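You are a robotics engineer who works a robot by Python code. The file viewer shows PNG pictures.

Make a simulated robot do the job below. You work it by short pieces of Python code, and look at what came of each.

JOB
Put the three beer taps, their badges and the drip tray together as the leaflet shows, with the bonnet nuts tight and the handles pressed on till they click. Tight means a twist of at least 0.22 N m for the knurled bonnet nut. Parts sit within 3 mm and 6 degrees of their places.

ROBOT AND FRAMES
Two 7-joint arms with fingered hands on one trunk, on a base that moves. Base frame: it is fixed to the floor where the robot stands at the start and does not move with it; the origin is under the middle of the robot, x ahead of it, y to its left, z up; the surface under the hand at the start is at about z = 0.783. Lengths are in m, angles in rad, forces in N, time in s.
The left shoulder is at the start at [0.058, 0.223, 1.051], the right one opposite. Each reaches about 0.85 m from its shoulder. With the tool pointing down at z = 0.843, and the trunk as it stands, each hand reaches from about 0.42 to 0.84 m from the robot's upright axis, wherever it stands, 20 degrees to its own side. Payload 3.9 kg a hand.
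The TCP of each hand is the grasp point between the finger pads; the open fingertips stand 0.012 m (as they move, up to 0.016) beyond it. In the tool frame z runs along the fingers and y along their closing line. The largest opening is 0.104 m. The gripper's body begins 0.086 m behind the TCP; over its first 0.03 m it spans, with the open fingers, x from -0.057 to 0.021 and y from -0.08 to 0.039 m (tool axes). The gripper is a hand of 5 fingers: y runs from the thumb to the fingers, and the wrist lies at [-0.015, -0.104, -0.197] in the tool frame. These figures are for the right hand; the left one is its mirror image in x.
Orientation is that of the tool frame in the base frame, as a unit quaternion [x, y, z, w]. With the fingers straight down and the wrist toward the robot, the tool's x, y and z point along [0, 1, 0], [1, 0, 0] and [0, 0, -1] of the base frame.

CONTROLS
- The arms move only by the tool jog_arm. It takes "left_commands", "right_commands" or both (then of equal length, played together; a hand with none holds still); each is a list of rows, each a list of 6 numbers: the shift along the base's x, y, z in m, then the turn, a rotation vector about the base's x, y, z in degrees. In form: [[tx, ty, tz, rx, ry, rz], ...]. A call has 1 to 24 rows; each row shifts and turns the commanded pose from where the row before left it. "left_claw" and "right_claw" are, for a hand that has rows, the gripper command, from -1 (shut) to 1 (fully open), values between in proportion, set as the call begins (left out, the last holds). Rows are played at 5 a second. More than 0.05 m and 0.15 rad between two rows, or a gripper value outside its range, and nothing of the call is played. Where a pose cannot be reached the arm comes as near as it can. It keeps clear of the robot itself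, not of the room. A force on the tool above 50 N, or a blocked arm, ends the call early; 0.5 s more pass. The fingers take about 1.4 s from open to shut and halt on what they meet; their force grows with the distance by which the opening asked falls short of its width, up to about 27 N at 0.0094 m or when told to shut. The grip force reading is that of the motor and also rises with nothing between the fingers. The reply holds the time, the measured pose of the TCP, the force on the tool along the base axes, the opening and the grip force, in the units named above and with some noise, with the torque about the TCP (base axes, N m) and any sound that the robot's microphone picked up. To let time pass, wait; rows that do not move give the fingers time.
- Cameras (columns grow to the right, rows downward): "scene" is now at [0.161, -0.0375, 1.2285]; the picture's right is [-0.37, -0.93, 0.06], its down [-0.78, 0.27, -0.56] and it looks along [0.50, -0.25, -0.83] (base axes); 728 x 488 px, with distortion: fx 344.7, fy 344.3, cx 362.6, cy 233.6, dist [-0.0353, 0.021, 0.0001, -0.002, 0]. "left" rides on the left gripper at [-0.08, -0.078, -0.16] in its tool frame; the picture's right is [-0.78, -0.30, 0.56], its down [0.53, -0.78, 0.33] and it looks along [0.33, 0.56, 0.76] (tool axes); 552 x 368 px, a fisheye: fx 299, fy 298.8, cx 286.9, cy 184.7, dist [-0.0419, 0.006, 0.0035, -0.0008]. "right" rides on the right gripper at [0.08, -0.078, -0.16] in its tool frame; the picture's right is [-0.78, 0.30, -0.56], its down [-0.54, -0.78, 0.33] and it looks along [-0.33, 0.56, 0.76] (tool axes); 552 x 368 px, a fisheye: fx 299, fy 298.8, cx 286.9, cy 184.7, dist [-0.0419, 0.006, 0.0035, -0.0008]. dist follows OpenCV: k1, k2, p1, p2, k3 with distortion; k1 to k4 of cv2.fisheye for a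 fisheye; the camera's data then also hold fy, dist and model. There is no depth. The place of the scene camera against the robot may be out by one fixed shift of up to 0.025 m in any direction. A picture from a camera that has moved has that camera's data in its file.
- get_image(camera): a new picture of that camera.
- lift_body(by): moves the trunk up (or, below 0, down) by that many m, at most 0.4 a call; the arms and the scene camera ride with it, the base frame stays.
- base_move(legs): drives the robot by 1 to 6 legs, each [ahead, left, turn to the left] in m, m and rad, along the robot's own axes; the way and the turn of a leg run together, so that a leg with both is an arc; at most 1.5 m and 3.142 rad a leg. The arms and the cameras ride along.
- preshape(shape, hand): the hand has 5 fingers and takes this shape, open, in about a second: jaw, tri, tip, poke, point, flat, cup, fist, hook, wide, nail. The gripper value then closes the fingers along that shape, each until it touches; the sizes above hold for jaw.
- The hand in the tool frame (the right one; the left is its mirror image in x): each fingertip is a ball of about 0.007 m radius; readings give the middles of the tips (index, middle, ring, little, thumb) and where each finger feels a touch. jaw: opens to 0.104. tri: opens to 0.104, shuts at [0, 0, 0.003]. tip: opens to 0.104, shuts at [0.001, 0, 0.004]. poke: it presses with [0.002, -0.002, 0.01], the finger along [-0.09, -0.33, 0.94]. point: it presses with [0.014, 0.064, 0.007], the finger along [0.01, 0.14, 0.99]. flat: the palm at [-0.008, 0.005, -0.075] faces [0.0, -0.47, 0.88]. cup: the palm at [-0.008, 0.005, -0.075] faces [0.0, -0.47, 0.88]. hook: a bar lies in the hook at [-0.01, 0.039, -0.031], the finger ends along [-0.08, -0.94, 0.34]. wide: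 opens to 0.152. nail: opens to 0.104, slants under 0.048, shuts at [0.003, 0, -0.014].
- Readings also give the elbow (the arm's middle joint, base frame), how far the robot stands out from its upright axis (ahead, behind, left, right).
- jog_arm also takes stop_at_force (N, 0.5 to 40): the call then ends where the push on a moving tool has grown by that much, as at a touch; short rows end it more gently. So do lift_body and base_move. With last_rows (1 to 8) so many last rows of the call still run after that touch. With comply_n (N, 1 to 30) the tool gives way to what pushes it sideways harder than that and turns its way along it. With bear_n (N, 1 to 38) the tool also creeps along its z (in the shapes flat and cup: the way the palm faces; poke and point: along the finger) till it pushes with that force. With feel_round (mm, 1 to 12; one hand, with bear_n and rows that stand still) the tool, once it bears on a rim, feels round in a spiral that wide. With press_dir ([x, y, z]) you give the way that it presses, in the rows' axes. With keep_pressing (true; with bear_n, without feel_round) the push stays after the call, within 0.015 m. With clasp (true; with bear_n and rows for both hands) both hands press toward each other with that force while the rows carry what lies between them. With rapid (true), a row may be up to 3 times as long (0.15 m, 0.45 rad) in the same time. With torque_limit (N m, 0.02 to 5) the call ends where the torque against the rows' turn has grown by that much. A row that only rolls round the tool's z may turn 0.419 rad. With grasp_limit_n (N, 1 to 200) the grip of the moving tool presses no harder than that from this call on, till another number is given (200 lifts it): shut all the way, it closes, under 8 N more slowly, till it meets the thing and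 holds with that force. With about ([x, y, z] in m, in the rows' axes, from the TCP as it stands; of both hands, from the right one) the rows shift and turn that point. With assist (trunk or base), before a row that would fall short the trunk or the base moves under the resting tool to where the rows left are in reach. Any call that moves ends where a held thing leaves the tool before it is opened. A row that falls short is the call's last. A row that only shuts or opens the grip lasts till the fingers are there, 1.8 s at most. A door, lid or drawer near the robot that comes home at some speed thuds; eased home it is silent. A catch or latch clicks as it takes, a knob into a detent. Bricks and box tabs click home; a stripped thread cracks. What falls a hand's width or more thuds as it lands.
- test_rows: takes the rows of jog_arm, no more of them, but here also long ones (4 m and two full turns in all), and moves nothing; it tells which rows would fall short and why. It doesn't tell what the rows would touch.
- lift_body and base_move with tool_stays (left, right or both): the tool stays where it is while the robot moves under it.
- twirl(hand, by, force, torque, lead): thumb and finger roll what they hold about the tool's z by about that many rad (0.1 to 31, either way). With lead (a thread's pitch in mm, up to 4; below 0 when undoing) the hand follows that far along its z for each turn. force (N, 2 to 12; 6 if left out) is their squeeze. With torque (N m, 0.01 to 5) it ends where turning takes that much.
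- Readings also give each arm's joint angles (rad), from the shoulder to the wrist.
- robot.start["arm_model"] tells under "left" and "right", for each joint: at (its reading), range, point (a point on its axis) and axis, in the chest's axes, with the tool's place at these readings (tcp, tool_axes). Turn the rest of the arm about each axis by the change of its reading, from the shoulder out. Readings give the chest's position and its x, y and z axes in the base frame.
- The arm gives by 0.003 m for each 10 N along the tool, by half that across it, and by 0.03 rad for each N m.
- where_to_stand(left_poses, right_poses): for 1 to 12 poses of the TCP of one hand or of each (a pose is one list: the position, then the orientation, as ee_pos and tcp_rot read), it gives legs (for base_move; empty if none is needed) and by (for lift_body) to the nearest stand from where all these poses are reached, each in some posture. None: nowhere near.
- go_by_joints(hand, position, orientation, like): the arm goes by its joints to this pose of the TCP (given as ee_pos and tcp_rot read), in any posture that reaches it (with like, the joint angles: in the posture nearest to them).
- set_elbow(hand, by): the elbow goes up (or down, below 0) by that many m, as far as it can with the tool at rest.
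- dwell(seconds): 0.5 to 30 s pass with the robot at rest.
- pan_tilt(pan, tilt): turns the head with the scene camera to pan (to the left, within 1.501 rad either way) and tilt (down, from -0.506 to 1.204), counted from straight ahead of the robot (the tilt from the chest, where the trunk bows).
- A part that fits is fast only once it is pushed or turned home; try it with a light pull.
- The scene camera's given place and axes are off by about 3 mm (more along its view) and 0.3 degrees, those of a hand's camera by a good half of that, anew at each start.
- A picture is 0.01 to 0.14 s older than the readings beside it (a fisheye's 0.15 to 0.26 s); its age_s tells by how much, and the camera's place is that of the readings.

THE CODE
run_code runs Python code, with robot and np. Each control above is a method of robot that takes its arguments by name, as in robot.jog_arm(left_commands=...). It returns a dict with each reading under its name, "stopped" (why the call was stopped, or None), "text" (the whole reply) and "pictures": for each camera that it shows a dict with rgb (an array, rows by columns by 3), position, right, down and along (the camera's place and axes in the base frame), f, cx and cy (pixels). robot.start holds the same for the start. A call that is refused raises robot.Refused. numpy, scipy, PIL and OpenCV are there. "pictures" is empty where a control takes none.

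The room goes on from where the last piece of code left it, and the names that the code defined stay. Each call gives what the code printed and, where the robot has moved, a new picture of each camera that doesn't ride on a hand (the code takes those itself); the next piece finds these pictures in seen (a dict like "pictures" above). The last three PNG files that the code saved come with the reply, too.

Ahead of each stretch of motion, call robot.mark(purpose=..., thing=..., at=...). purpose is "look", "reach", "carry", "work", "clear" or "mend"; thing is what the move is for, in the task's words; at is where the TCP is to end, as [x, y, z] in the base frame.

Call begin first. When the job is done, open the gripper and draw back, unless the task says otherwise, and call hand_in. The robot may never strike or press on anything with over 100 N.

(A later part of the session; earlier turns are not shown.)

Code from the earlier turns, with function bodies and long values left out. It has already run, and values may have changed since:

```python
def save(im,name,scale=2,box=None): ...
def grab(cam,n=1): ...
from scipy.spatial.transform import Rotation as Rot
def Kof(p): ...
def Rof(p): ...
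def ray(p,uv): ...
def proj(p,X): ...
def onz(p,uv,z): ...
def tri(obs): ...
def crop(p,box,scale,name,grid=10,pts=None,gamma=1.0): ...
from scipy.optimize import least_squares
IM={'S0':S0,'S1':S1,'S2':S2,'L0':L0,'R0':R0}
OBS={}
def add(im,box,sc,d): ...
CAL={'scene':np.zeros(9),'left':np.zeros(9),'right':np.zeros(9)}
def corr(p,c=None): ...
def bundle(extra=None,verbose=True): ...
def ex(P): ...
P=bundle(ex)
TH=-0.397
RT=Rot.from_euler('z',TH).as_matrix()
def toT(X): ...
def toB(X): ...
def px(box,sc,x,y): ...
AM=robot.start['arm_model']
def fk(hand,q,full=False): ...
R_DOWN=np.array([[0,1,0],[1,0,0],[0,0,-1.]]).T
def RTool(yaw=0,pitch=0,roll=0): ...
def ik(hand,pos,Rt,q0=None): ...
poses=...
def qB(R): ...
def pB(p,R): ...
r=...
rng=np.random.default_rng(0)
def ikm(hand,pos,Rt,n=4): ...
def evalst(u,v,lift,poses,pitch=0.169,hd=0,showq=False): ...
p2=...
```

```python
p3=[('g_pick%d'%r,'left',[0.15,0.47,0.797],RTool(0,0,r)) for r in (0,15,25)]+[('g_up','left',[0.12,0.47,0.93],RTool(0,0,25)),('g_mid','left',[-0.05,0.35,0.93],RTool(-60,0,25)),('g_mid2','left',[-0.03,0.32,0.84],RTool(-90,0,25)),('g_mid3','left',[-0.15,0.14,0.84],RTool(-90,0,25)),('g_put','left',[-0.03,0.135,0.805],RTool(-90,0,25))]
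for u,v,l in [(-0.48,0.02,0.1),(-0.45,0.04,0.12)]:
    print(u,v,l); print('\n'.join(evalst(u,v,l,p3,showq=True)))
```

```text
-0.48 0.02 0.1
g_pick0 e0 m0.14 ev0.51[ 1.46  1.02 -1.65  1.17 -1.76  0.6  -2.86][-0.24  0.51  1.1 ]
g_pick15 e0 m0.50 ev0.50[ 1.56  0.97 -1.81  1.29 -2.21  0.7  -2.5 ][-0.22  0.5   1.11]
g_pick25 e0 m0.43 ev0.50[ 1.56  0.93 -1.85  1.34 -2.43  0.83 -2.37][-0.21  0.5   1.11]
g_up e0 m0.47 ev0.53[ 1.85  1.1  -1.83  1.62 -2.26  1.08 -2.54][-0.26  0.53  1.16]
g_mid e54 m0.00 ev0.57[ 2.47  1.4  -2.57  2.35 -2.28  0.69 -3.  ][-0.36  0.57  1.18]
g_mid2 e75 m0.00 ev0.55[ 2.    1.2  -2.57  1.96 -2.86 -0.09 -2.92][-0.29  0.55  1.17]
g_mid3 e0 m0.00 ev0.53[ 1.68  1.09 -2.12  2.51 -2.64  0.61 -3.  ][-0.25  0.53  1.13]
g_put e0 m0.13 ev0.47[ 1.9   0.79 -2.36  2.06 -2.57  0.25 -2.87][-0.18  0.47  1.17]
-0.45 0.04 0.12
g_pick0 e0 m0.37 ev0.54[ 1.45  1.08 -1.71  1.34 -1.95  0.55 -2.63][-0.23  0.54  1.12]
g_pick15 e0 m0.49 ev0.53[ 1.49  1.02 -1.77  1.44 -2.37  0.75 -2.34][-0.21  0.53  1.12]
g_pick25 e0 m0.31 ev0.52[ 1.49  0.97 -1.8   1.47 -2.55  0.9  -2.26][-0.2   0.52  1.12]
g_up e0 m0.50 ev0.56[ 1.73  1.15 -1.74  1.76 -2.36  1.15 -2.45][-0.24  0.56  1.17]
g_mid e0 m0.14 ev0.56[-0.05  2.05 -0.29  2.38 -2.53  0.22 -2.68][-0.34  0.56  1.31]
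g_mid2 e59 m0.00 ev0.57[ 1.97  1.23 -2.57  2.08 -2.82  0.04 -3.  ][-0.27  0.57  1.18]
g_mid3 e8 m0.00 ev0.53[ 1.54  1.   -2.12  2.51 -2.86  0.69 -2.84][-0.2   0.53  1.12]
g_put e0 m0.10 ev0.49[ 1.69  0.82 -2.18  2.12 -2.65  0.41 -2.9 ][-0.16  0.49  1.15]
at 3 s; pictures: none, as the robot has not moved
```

```python
p4=[poses[0],poses[1],poses[2],poses[3],('g_pick','left',[0.15,0.47,0.797],RTool(0,0,25)),('g_up','left',[0.10,0.47,0.93],RTool(0,0,25)),('gm0','left',[-0.08,0.38,0.93],RTool(-30,0,25)),('gm1','left',[-0.15,0.30,0.88],RTool(-50,0,25)),('gm2','left',[-0.12,0.22,0.84],RTool(-70,0,25)),('gm3','left',[-0.06,0.16,0.83],RTool(-85,0,25)),p3[-1],('spA','left',[-0.077,0.52,0.8],RTool(10)),('hb','left',[0.06,0.55,0.88],RTool(10)),poses[8],poses[9],poses[10],poses[11]]
for u,v,l,hd in [(-0.47,0.04,0.14,-0.15),(-0.50,0.06,0.14,-0.25),(-0.49,0.06,0.18,-0.15)]:
    print(u,v,l,hd); print(evalst(u,v,l,p4,hd=hd))
```

```text
-0.47 0.04 0.14 -0.15
['tray e0 m0.22 ev-0.51', 'tray2 e0 m0.24 ev-0.42', 'badge e0 m0.36 ev-0.20', 'slot1 e0 m0.30 ev-0.18', 'g_pick e0 m0.30 ev0.51', 'g_up e0 m0.44 ev0.56', 'gm0 e12 m0.00 ev0.58', 'gm1 e47 m0.00 ev0.57', 'gm2 e4 m0.00 ev0.57', 'gm3 e0 m0.03 ev0.53', 'g_put e0 m0.39 ev0.51', 'spA e0 m0.34 ev0.55', 'hb e0 m0.51 ev0.58', 'nC e0 m0.09 ev0.58', 't1 e0 m0.25 ev0.47', 't3 e0 m0.61 ev0.26', 't3h e0 m0.60 ev0.26']
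-0.5 0.06 0.14 -0.25
['tray e0 m0.01 ev-0.48', 'tray2 e0 m0.33 ev-0.40', 'badge e0 m0.34 ev-0.23', 'slot1 e0 m0.18 ev-0.15', 'g_pick e0 m0.29 ev0.52', 'g_up e0 m0.43 ev0.57', 'gm0 e11 m0.00 ev0.59', 'gm1 e47 m0.00 ev0.59', 'gm2 e0 m0.00 ev0.57', 'gm3 e0 m0.06 ev0.53', 'g_put e0 m0.42 ev0.51', 'spA e0 m0.25 ev0.59', 'hb e0 m0.65 ev0.58', 'nC e0 m0.04 ev0.59', 't1 e0 m0.30 ev0.47', 't3 e0 m0.66 ev0.25', 't3h e0 m0.66 ev0.26']
-0.49 0.06 0.18 -0.15
['tray e0 m0.12 ev-0.48', 'tray2 e0 m0.18 ev-0.41', 'badge e0 m0.26 ev-0.20', 'slot1 e0 m0.33 ev-0.17', 'g_pick e0 m0.28 ev0.50', 'g_up e0 m0.38 ev0.56', 'gm0 e0 m0.01 ev0.60', 'gm1 e19 m0.00 ev0.58', 'gm2 e11 m0.00 ev0.57', 'gm3 e0 m0.07 ev0.52', 'g_put e0 m0.09 ev0.49', 'spA e1 m0.00 ev0.60', 'hb e0 m0.60 ev0.59', 'nC e0 m0.24 ev0.59', 't1 e0 m0.36 ev0.47', 't3 e0 m0.53 ev0.25', 't3h e0 m0.55 ev0.26']
at 3 s; pictures: none, as the robot has not moved
```

```python
ST={}
def upd(r):
    global LAST
    LAST=r
    for k,v in r.items():
        if k not in ('pictures','text'): ST[k]=v
    return r
upd(r if 'clock' in r else robot.start)
def legs_to(u,v,hd):
    x,y,h=ST['robot x, y, heading']; tgt=toB([u,v,0])[:2]; th=TH+hd-h
    d=Rot.from_euler('z',-h).as_matrix()[:2,:2]@(tgt-[x,y])
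    if abs(th)>1e-3:
        V=np.array([[np.sin(th),-(1-np.cos(th))],[1-np.cos(th),np.sin(th)]])/th; d=np.linalg.solve(V,d)
    return [[float(d[0]),float(d[1]),float(th)]]
def grab(cam,n=1):
    ps=[robot.get_image(camera=cam)['pictures'][cam] for i in range(n)]
    p=dict(ps[-1]); 
    p['rgbf']=np.mean([q['rgb'].astype(np.float32) for q in ps],axis=0)
    p['rgb']=p['rgbf'].round().astype(np.uint8)
    for k in ['position','right','down','along']:
        p[k]=np.mean([q[k] for q in ps],axis=0)
    p['cam']=cam; p['head']=ST['robot x, y, heading'][2]; p['st']=dict(ST)
    return p
robot.mark(purpose='reach',thing='drip tray',at=toB([-0.058,-0.47,0.805]).tolist())
r=upd(robot.lift_body(by=0.1)); print(r['stopped'],r['chest position'],r['chest axes'])
lg=legs_to(-0.47,0.02,0); print(lg)
r=upd(robot.base_move(legs=lg)); print(r['text'])
r=upd(robot.pan_tilt(pan=-0.35,tilt=0.85))
print('robot T',toT(np.r_[ST['robot x, y, heading'][:2],0]))
S3=grab('scene',4); R3=grab('right',4); L3=grab('left',4)
pts=np.array([P[k] for k in P])
crop(S3,(0,0,728,488),2,'a.png',grid=0,pts=proj(corr(S3),pts))
crop(R3,(0,0,552,368),2,'b.png',grid=0,pts=proj(corr(R3),pts))
crop(L3,(0,0,552,368),2,'c.png',grid=0,pts=proj(corr(L3),pts))
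```

```text
None [-0.0134, -0.0015, 1.16] [[0.9986, 0.0001, -0.0525], [0.0, 1.0, 0.0011], [0.0525, -0.0011, 0.9986]]
[[0.015419267184225009, -0.11120623648781522, -0.398]]
clock: 6.5
left_ee_pos: [0.5152, -0.2621, 1.2246]
left_tcp_rot: [0.834, 0.552, 0.0, 0.0]
left_ft_force: [-0.4, -0.2, -0.5]
left_torque: [0.04, -0.03, 0.01]
left_gripper_width: 0.1034
left_gripper_force: 0.2
left_shape: jaw
left_fingertips: [[-0.0067, 0.0582, 0.0035], [0.0112, 0.0585, 0.004], [0.0288, 0.0598, -0.0005], [0.043, 0.0567, -0.019], [-0.0002, -0.0588, 0.0017]]
left_joint angles: [2.051, 0.375, -1.344, 1.403, -1.796, 1.676, -2.149]
left_elbow: [0.4046, 0.0657, 1.292]
right_ee_pos: [0.26, -0.5403, 1.2652]
right_tcp_rot: [0.834, 0.552, 0.001, 0.0]
right_ft_force: [0.1, -0.1, 0.3]
right_torque: [-0.01, -0.02, 0.02]
right_gripper_width: 0.1036
right_gripper_force: 0.1
right_shape: jaw
right_fingertips: [[0.0064, 0.0579, 0.0036], [-0.0105, 0.0588, 0.0039], [-0.0274, 0.0597, 0.0002], [-0.0432, 0.0569, -0.0196], [-0.0006, -0.0591, 0.0028]]
right_joint angles: [1.943, 0.942, -0.894, 1.799, -1.677, 2.011, -2.374]
right_elbow: [0.0042, -0.6372, 1.2334]
trunk travel left (down, up): [-0.275, 0.117]
robot x, y, heading: [-0.0072, -0.112, -0.404]
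stands out: [0.617, 0.381, 0.396, 0.561]
chest position: [-0.0198, -0.1068, 1.1586]
chest axes: [[0.9196, -0.3894, -0.0518], [0.3901, 0.9208, 0.002], [0.047, -0.0221, 0.9987]]
head pan, tilt: [-0.798, 0.698]
robot T [-0.4689  0.0211  0.    ]
at 8 s; pictures: scene, a.png, b.png, c.png
```

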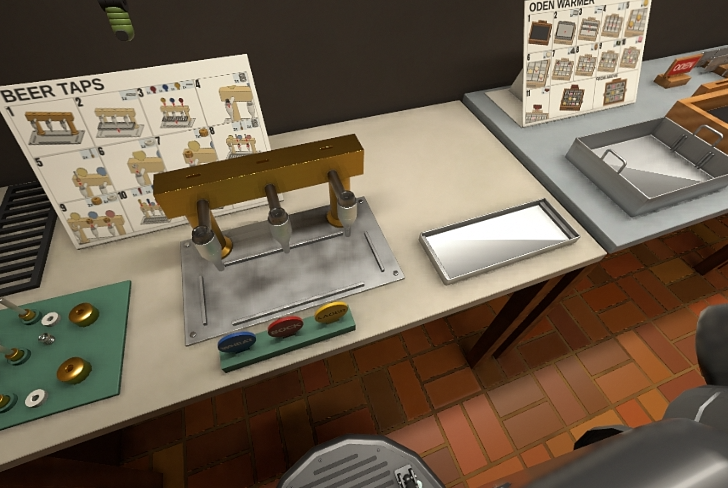

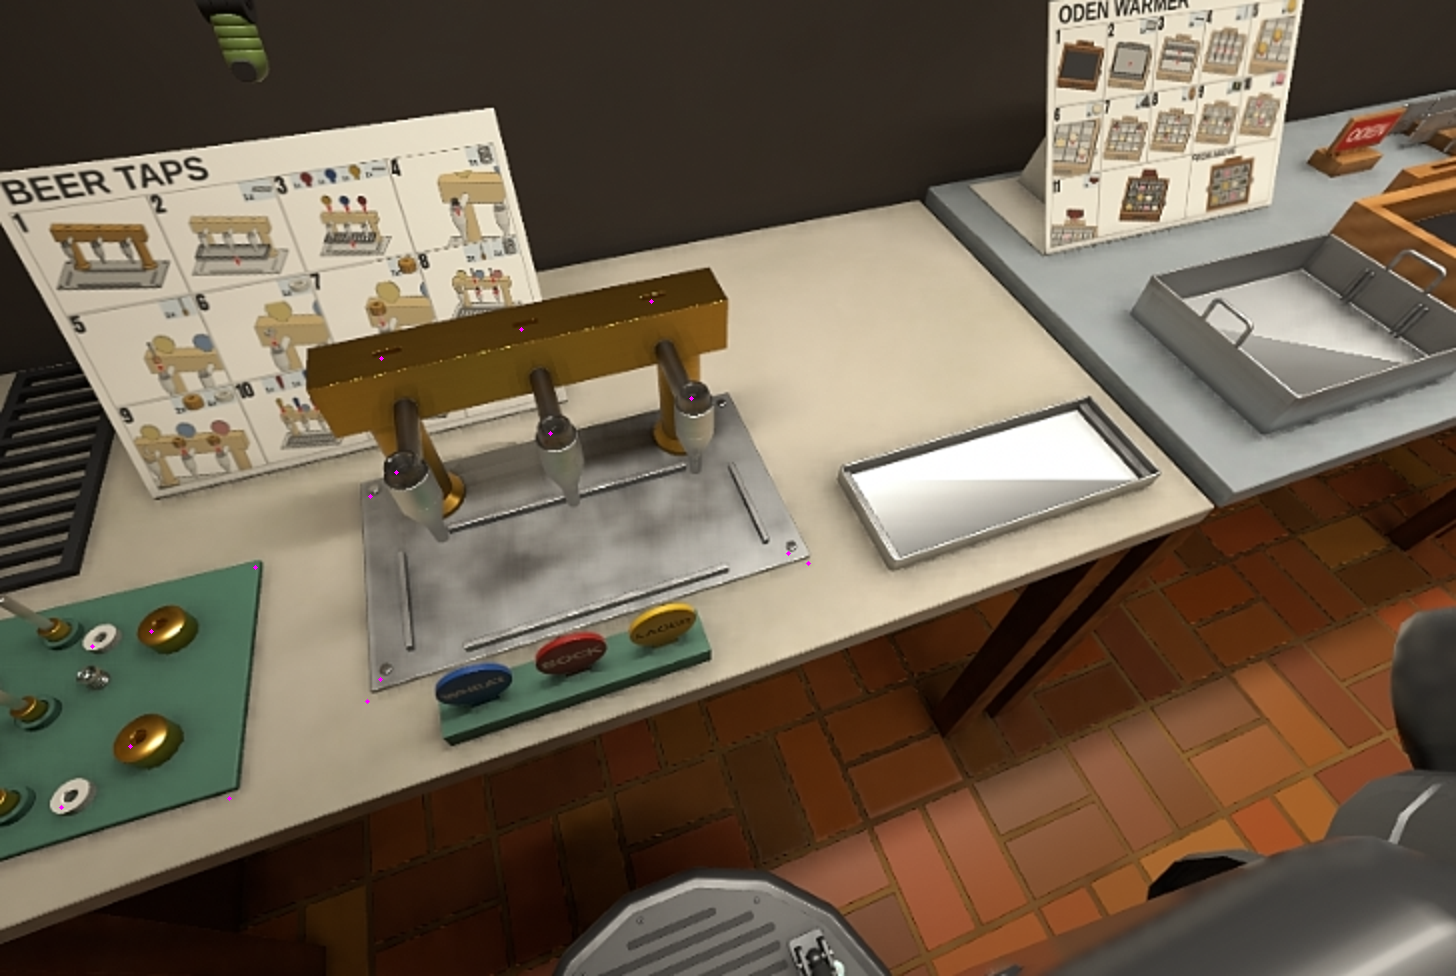

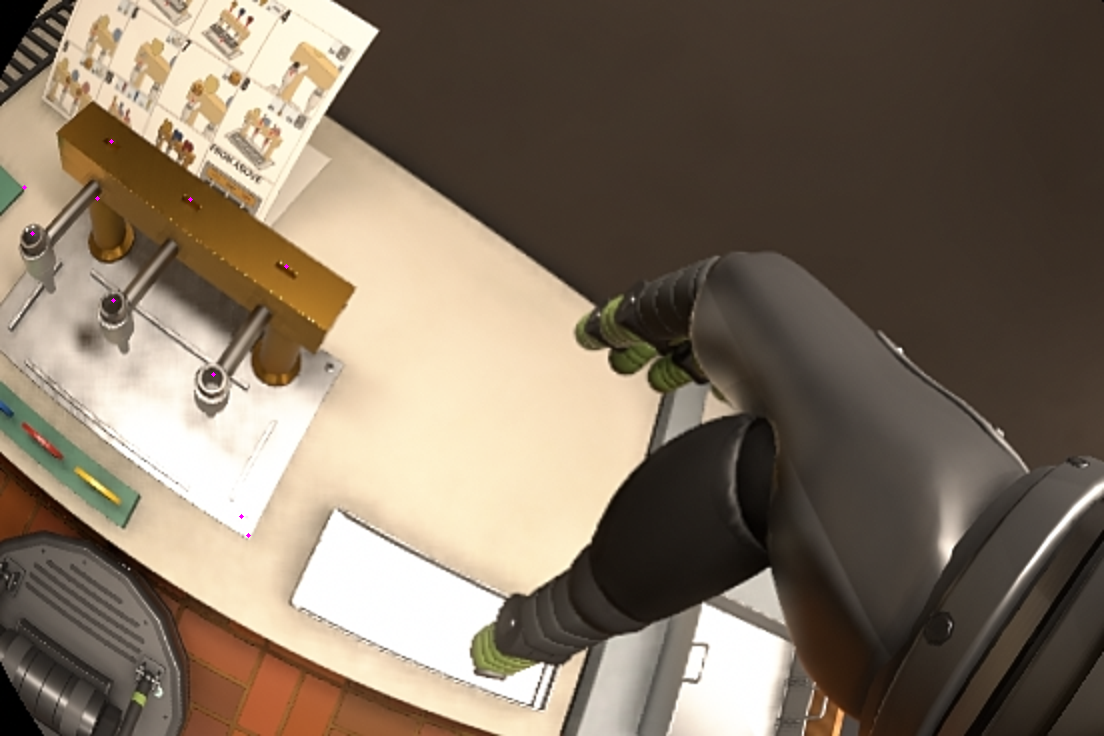

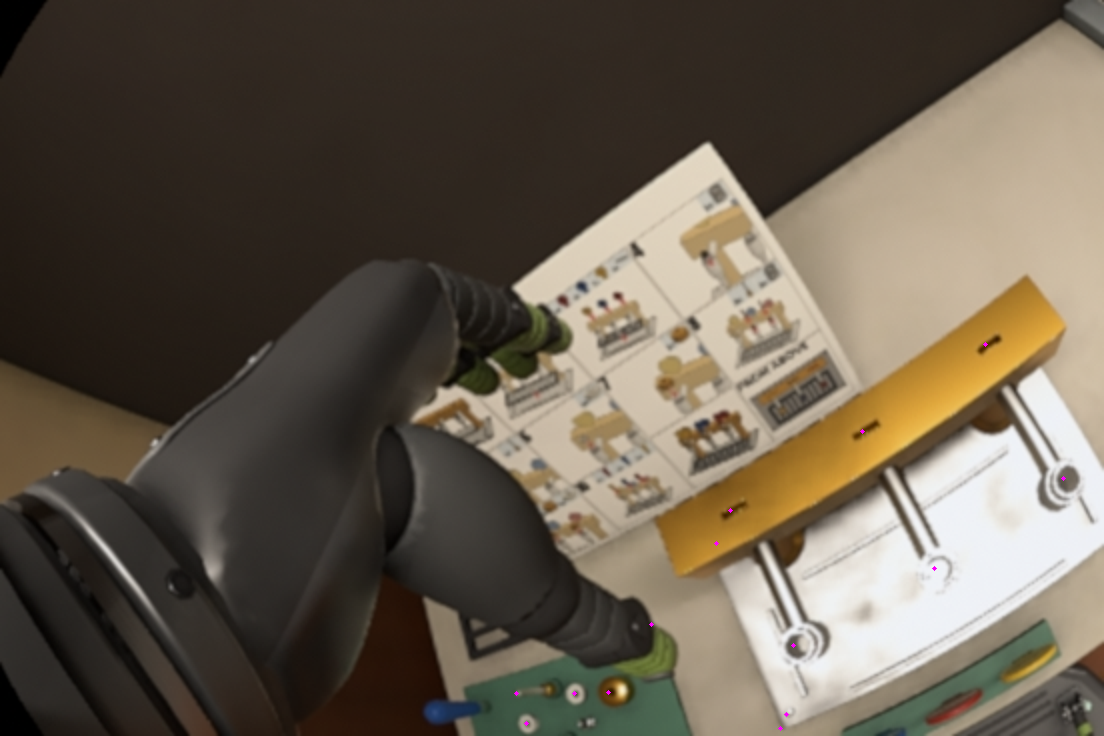

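```python
crop(S3,(140,120,420,385),5,'a.png',grid=0)
crop(R3,(0,40,290,368),4,'b.png',grid=0)
crop(L3,(240,125,552,368),4.5,'c.png',grid=0)
```

```text
at 8 s; pictures: a.png, b.png, c.png
```

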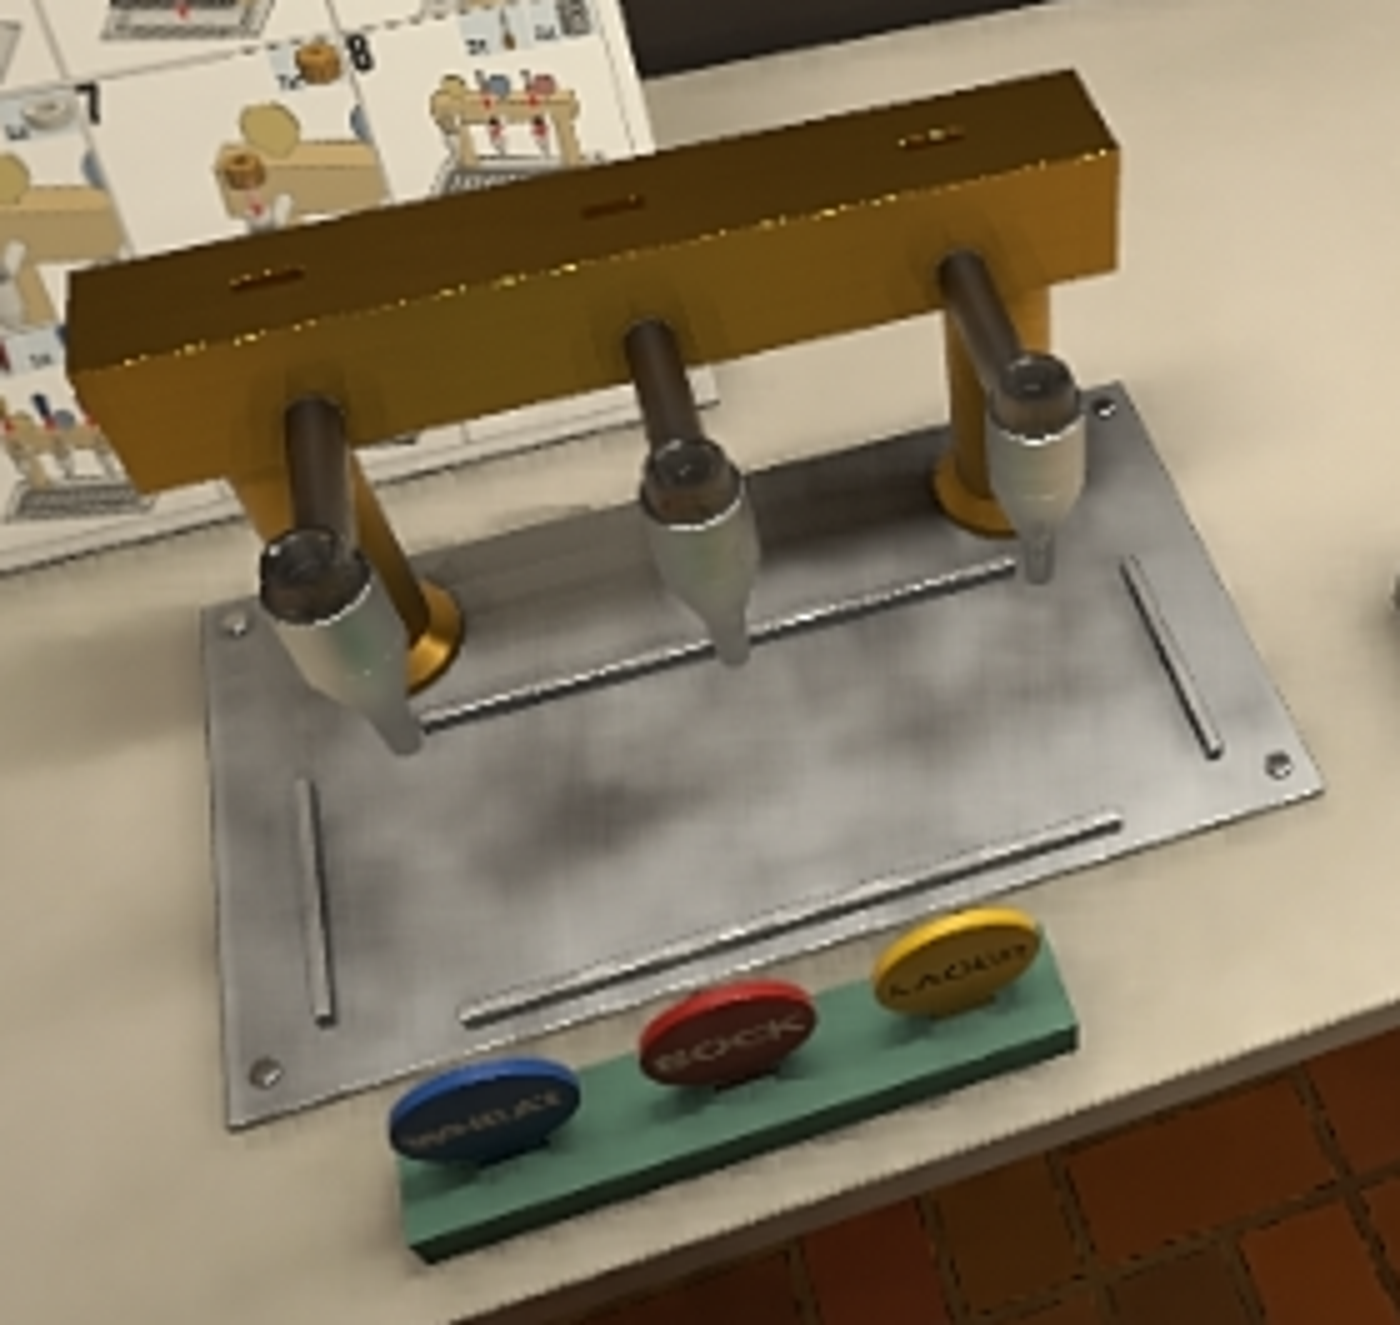

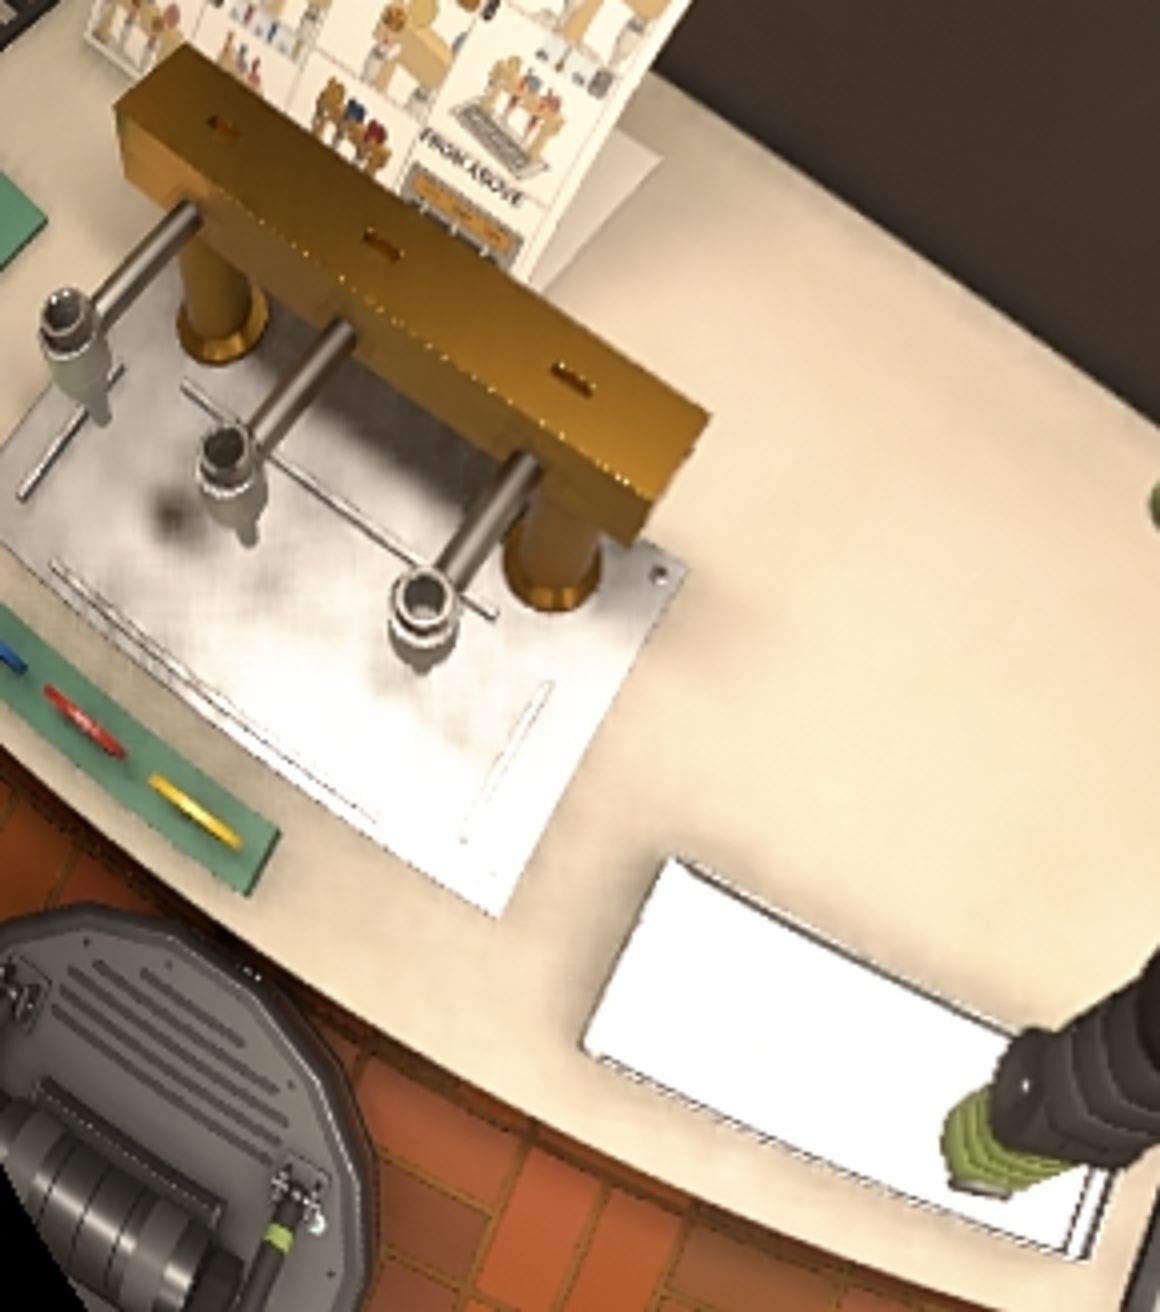

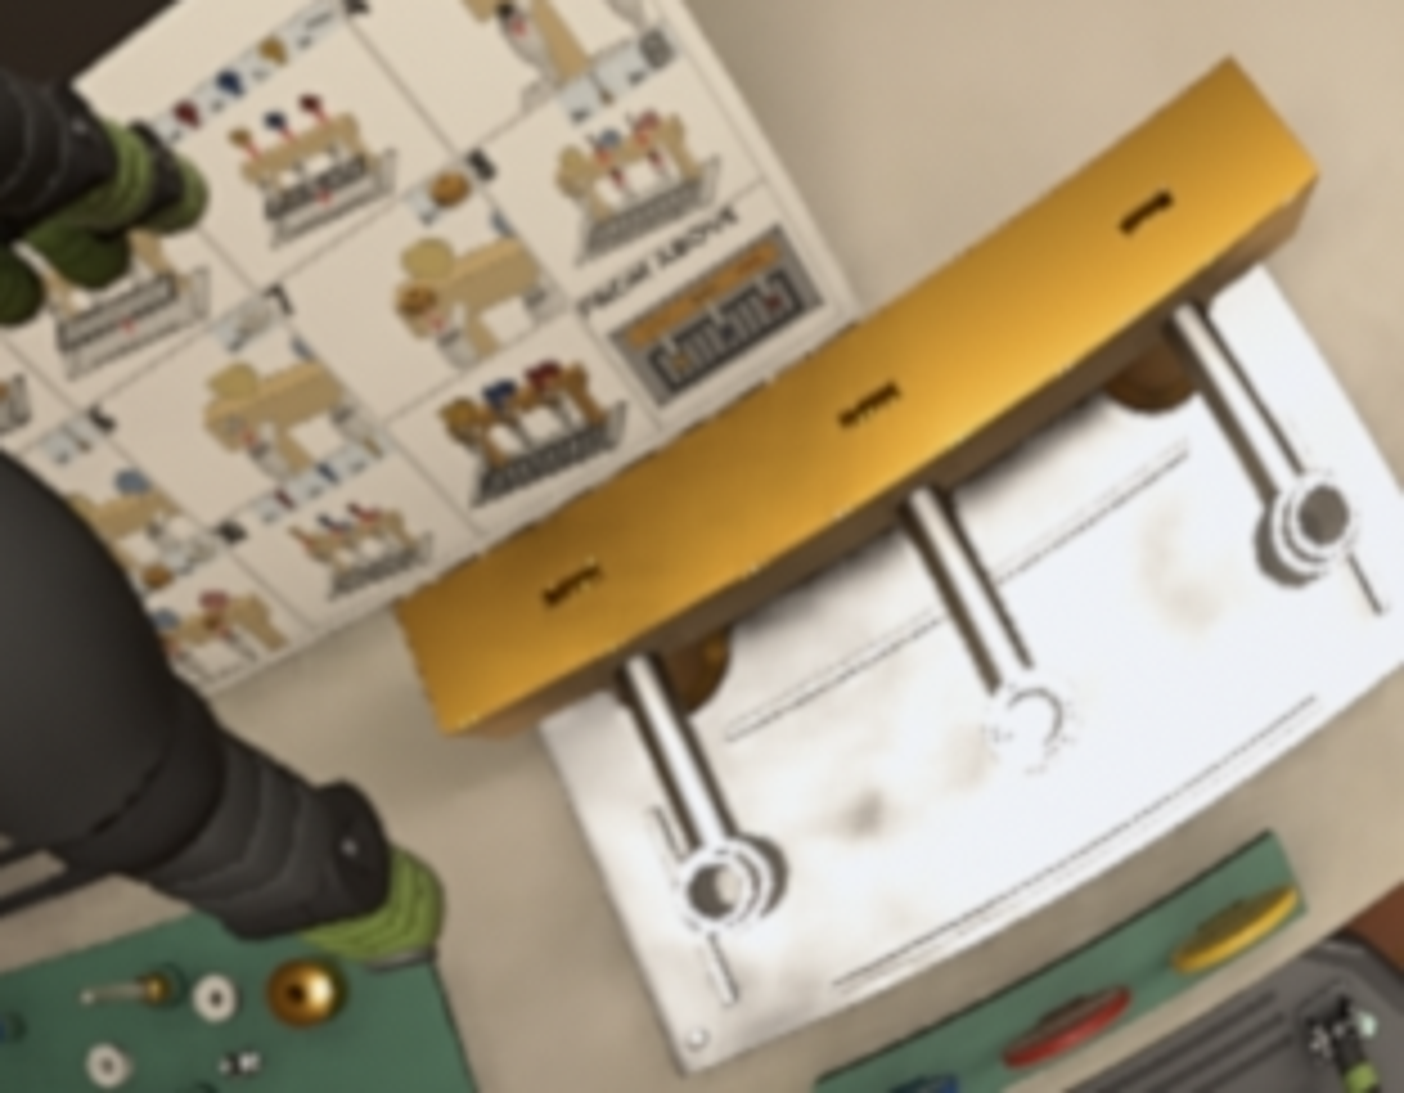

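```python
crop(S3,(410,185,590,295),8,'a.png',grid=0)
crop(S3,(0,270,140,420),8,'b.png',grid=0)
crop(L3,(320,150,440,250),10,'c.png',grid=0)
```

```text
at 8 s; pictures: a.png, b.png, c.png
```

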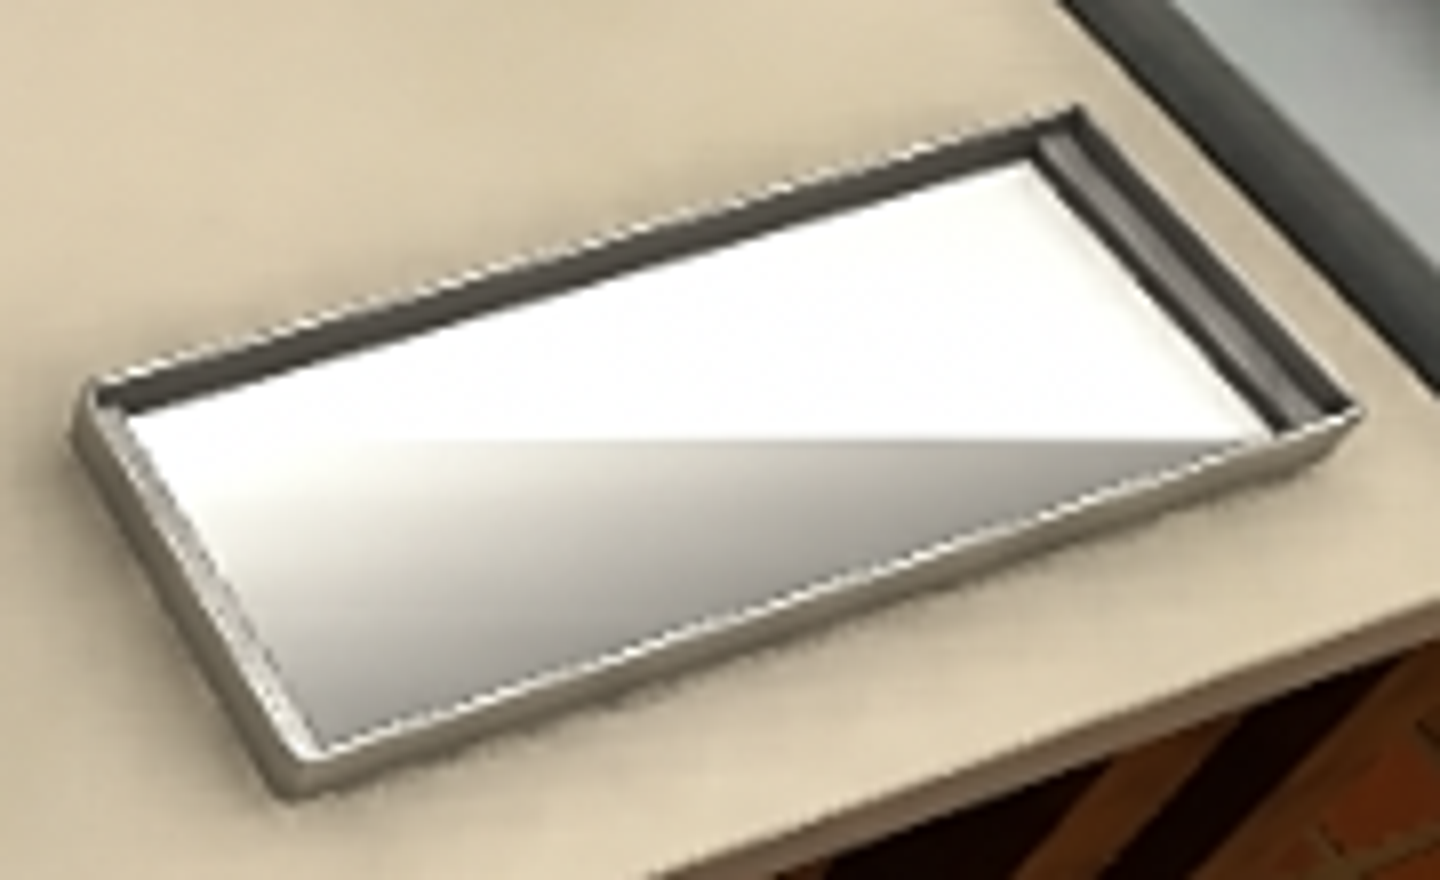

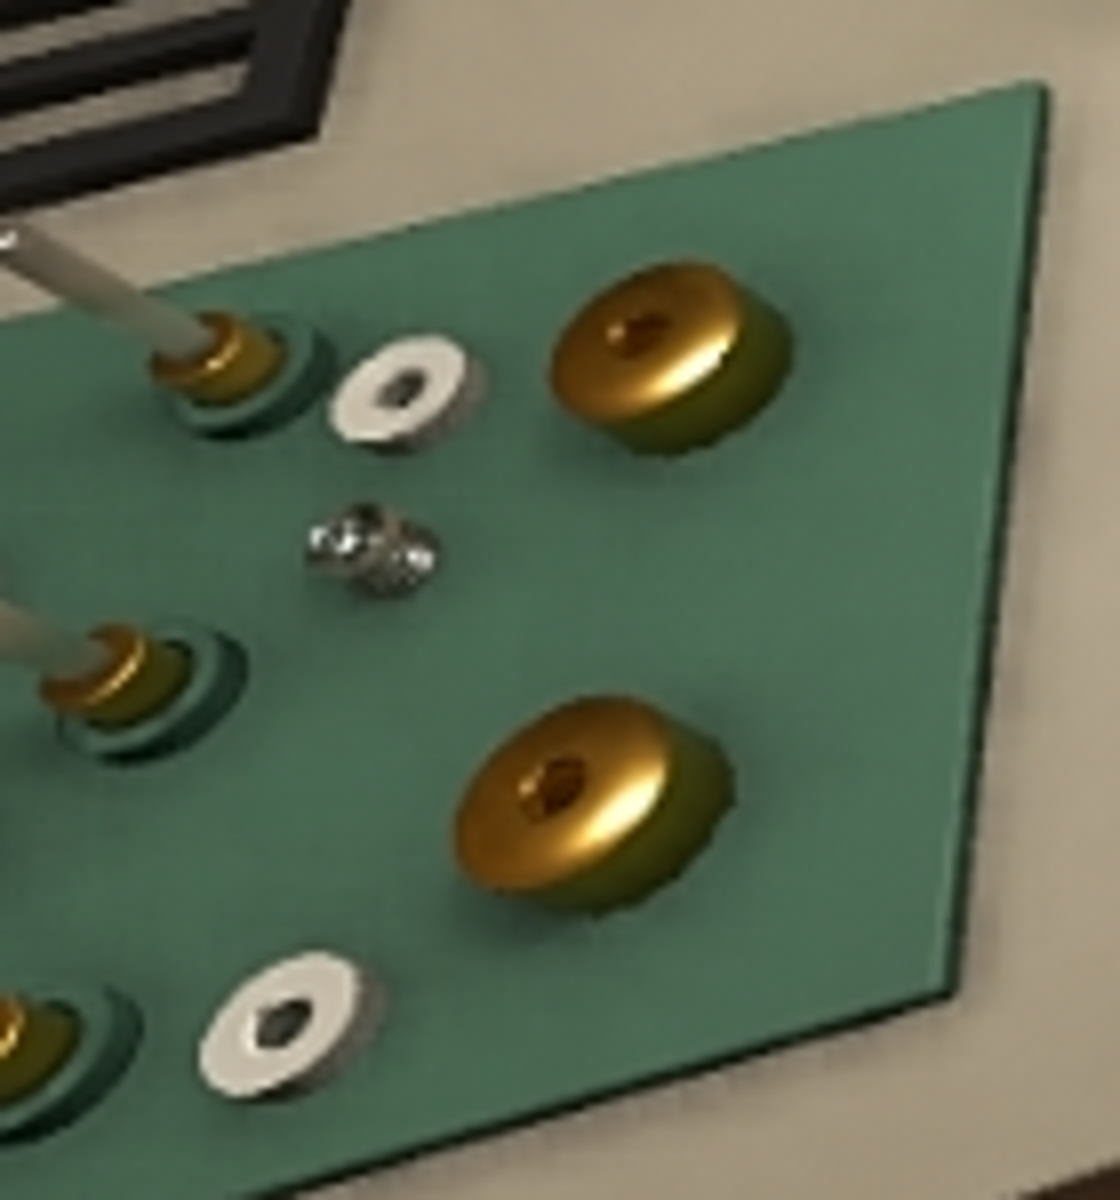

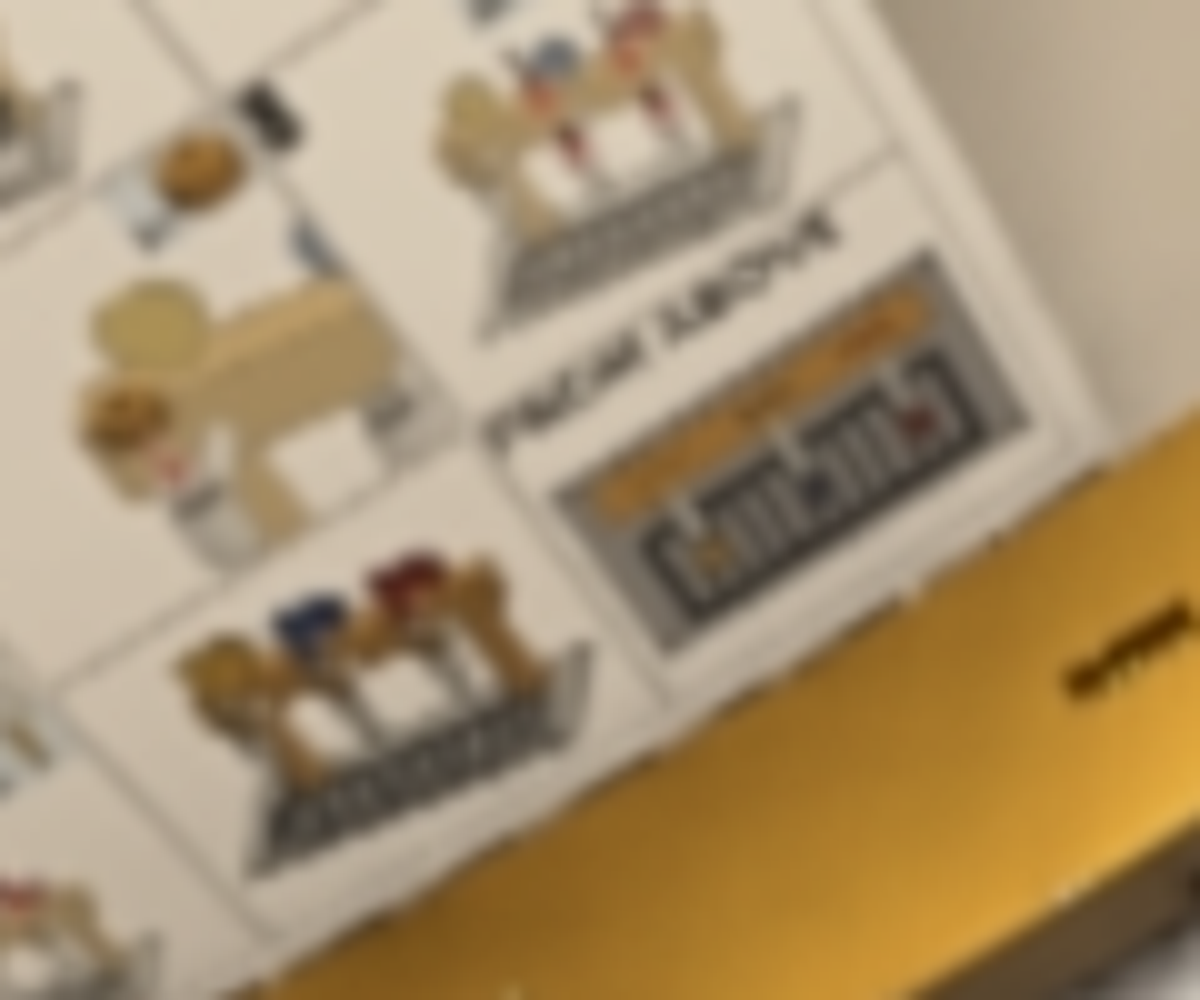

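```python
IM.update(S3=S3,R3=R3,L3=L3)
add('S3',(140,120),5,dict(sl1=(267,279),sl2=(613,207),sl3=(930,138),t1=(303,562),t2=(688,467),t3=(1037,376),scFL=(265,1073),scFR=(1279,766),scBL=(235,624),scBR=(1104,407),pFL=(229,1128),pFR=(1325,790),
   rRB=(1127,560),rRF=(1214,748),rLF=(325,1014),rLB=(305,778),rFL=(461,1012),rFR=(1121,815),rBR=(1016,563),hFR=(1079,1020),hFL=(411,1245),cBR=(1074,68),cFR=(1119,148),cBL=(68,272)))
add('R3',(0,40),4,dict(sl1=(223,127),sl2=(383,244),sl3=(573,379),t1=(65,311),t2=(225,450),t3=(425,596),scBR=(659,573),pFR=(498,915),rRB=(548,684),rRF=(465,840),rLF=(21,497),rLB=(122,368),rFL=(52,565),rBR=(496,614),hFR=(250,894),cBR=(711,414),cFR=(649,498),cBL=(186,43),mBR=(47,220),trBL=(673,857),trFL=(583,1047),trFR=(1088,1258)))
add('L3',(240,125),4.5,dict(sl1=(572,586),sl2=(868,405),sl3=(1145,213),t1=(714,889),t3=(1323,514),scFL=(697,1038),wB=(215,998),wA=(107,1066),nB=(297,993),st1=(88,996),cBR=(1230,57),cFR=(1320,176),cBL=(396,603)))
add('S3',(0,270),8,dict(wB=(403,388),wC=(283,1023),nB=(636,335),nC=(553,785),mBR=(1045,82),mFR=(950,985)))
add('S3',(410,185),8,dict(trBL=(85,380),trFL=(300,765),trFR=(1365,410),trBR=(1080,103)))
add('S0',(590,200),8,dict(trBL=(162,168),trFL=(395,690)))
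add('S0',(320,45),4.5,dict(scBR=(981,545),rRB=(997,693),rRF=(1066,907),rLF=(147,856),rLB=(157,638),rFL=(274,897),rFR=(962,936),rBR=(882,660),hFR=(897,1126),hFL=(203,1093),cFR=(1268,232),cBL=(176,52)))
add('R0',(60,110),5,dict(hFL=(56,755),hFR=(481,1265),cBL=(748,47)))
CAL={k:np.r_[v,np.zeros(12-len(v))] for k,v in CAL.items()}
def corr(p,c=None):
    c=CAL[p['cam']] if c is None else c
    q=dict(p); R=Rof(p); R2=R@Rot.from_rotvec(c[3:6]).as_matrix()
    q['position']=p['position']+R@c[:3]+Rot.from_euler('z',p['head']).apply(c[6:9])+c[9:12]
    q['right'],q['down'],q['along']=R2.T
    return q
SIG={'scene':np.r_[.003,.003,.004,[np.radians(.3)]*3,[.012]*6],'left':np.r_[.0018,.0018,.0025,[np.radians(.18)]*3,[1e-5]*6]}; SIG['right']=SIG['left']
def bundle(extra=None,verbose=True):
    names=sorted({k for (_,k) in OBS if sum(1 for (i,kk) in OBS if kk==k)>=2})
    X0=np.array([tri([(corr(IM[i]),uv) for (i,kk),uv in OBS.items() if kk==k])[0] for k in names])
    cams=['scene','left','right']
    ims=sorted({i for (i,_) in OBS})
    KS={i:[k for (ii,k) in OBS if ii==i and k in names] for i in ims}
    IDX={i:[names.index(k) for k in KS[i]] for i in ims}; UV={i:np.array([OBS[(i,k)] for k in KS[i]]) for i in ims}
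    def f(x):
        C={c:x[12*i:12*i+12] for i,c in enumerate(cams)}; X=x[36:].reshape(-1,3); res=[]
        for i in ims:
            if not KS[i]: continue
            q=corr(IM[i],C[IM[i]['cam']])
            res.append(((proj(q,X[IDX[i]]).reshape(-1,2)-UV[i])/0.4).ravel())
        for c in cams: res.append(C[c]/SIG[c])
        if extra: res.append(np.array(extra(dict(zip(names,X)))))
        return np.concatenate(res)
    s=least_squares(f,np.r_[np.concatenate([CAL[c] for c in cams]),X0.ravel()],loss='soft_l1',x_scale=0.001,max_nfev=25)
    for i,c in enumerate(cams): CAL[c]=s.x[12*i:12*i+12]
    P=dict(zip(names,s.x[36:].reshape(-1,3)))
    print('cost',s.cost,len(s.fun))
    for c in cams: print(c,CAL[c][:3]*1000,np.degrees(CAL[c][3:6]),CAL[c][6:]*1000)
    if verbose:
        for k in names: print(k,toT(P[k]),' '.join('%s:%.1f'%(i,np.linalg.norm(proj(corr(IM[i]),P[k])-uv)) for (i,kk),uv in OBS.items() if kk==k))
    return P
P=bundle(ex)
```

```text
cost 71.41887158065512 349
scene [ 2.6382  0.871  -3.3083] [-0.1388  0.0848 -0.1456] [ 0.2268  0.1934  4.5543  8.238  18.069   4.5543]
left [-3.1554  1.1126  1.2915] [-0.0115 -0.141   0.1209] [0.     0.0001 0.     0.0001 0.0002 0.    ]
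right [-0.6086  0.0211 -0.3617] [-0.0251  0.1101  0.1911] [-0.      0.     -0.     -0.0001 -0.0002 -0.    ]
cBL [0.1345 0.1703 0.9788] S3:0.5 R3:0.3 L3:0.6 S0:0.1 R0:0.3
cBR [ 0.1319 -0.1683  0.9797] S3:0.2 R3:0.3 L3:0.2
cFR [ 0.082  -0.1672  0.9799] S3:0.6 R3:0.8 L3:0.2 S0:0.6
hFL [-0.1397  0.1452  0.8027] S3:0.2 S0:0.2 R0:0.1
hFR [-0.1402 -0.0756  0.8025] S3:0.6 R3:0.5 S0:0.2 R0:0.6
mBR [0.0893 0.2918 0.79  ] S0:0.1 L0:0.4 R0:0.4 R3:0.3 S3:0.2
mFL [-0.1056  0.5994  0.79  ] S0:0.1 R0:0.2
mFR [-0.1192  0.2996  0.79  ] S0:0.3 L0:0.7 R0:0.4 S3:0.3
nA [-0.0298  0.4919  0.8148] S0:0.1 L0:0.3 R0:1.0
nB [0.0317 0.3562 0.8149] S0:0.5 L0:0.2 R0:0.3 L3:0.4 S3:0.4
nC [-0.0661  0.3582  0.8155] S0:0.2 L0:0.1 R0:0.3 S3:0.2
pFL [-0.0748  0.2009  0.7878] S0:0.6 R0:0.4 S2:0.6 L0:1.0 S3:0.3
pFR [-0.0769 -0.197   0.7878] S0:0.5 S2:0.5 S3:0.2 R3:0.5
rBR [ 0.0601 -0.1185  0.7993] S3:0.5 R3:0.5 S0:0.3
rFL [-0.0644  0.1216  0.7986] S3:0.2 R3:1.2 S0:0.5
rFR [-0.0672 -0.1171  0.8004] S3:0.3 S0:0.3
rLB [0.0492 0.1647 0.7983] S3:0.3 R3:1.7 S0:0.5
rLF [-0.0487  0.1655  0.7965] S3:0.1 R3:0.3 S0:0.2
rRB [ 0.0452 -0.1617  0.7999] S3:0.1 R3:0.6 S0:0.4
rRF [-0.0502 -0.1622  0.7966] S3:0.2 R3:1.0 S0:0.2
scBL [0.1383 0.1869 0.7923] S0:0.3 R0:0.2 S2:0.3 L0:0.1 S3:0.2
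scBR [ 0.1374 -0.1848  0.7913] S3:0.2 R3:0.2 S0:0.1
scFL [-0.0614  0.1876  0.7922] S0:0.0 R0:0.5 S2:0.3 L0:0.5 S3:0.2 L3:0.9
scFR [-0.0629 -0.1832  0.7922] S0:0.1 S2:0.2 S3:0.3
sl1 [0.1089 0.1107 0.9804] S0:0.3 R0:0.3 S2:0.1 S3:0.1 R3:0.0 L3:0.1
sl2 [0.1086 0.0009 0.9803] S0:0.1 R0:0.3 S2:0.1 S3:0.4 R3:0.1 L3:0.2
sl3 [ 0.108  -0.109   0.9804] S0:0.3 S2:1.3 S3:0.8 R3:0.4 L3:0.2
st1 [0.061  0.4426 0.8601] S0:0.1 L0:0.2 R0:0.1 L3:0.2
st2 [-0.0088  0.4459  0.8589] S0:0.2 L0:0.3 R0:0.4
st3 [-0.0789  0.4484  0.8591] S0:0.1 L0:0.1 R0:0.2
t1 [-0.0005  0.1115  0.9672] S0:0.4 R0:0.3 S2:0.5 S3:0.7 R3:0.3 L3:0.2
t2 [-0.0012  0.0011  0.9673] S0:0.4 R0:0.3 S2:0.7 S3:0.5 R3:0.8
t3 [-0.0013 -0.1093  0.9674] S0:0.3 S2:0.2 S3:0.6 R3:0.7 L3:0.1
trBL [-0.0019 -0.2634  0.8097] R3:1.1 S3:0.6 S0:0.3
trFL [-0.1185 -0.2636  0.8063] R3:0.8 S3:0.5 S0:0.7
trFR [-0.1182 -0.578   0.8064] R3:0.9 S3:0.4
wA [0.0273 0.4937 0.7989] S0:0.4 L0:0.1 R0:0.2 L3:0.4
wB [0.0453 0.4109 0.7992] S0:0.3 L0:0.1 R0:0.3 L3:0.4 S3:0.2
wC [-0.0884  0.4074  0.7996] S0:0.2 L0:0.1 R0:0.2 S3:0.1
at 8 s; pictures: none, as the robot has not moved
```

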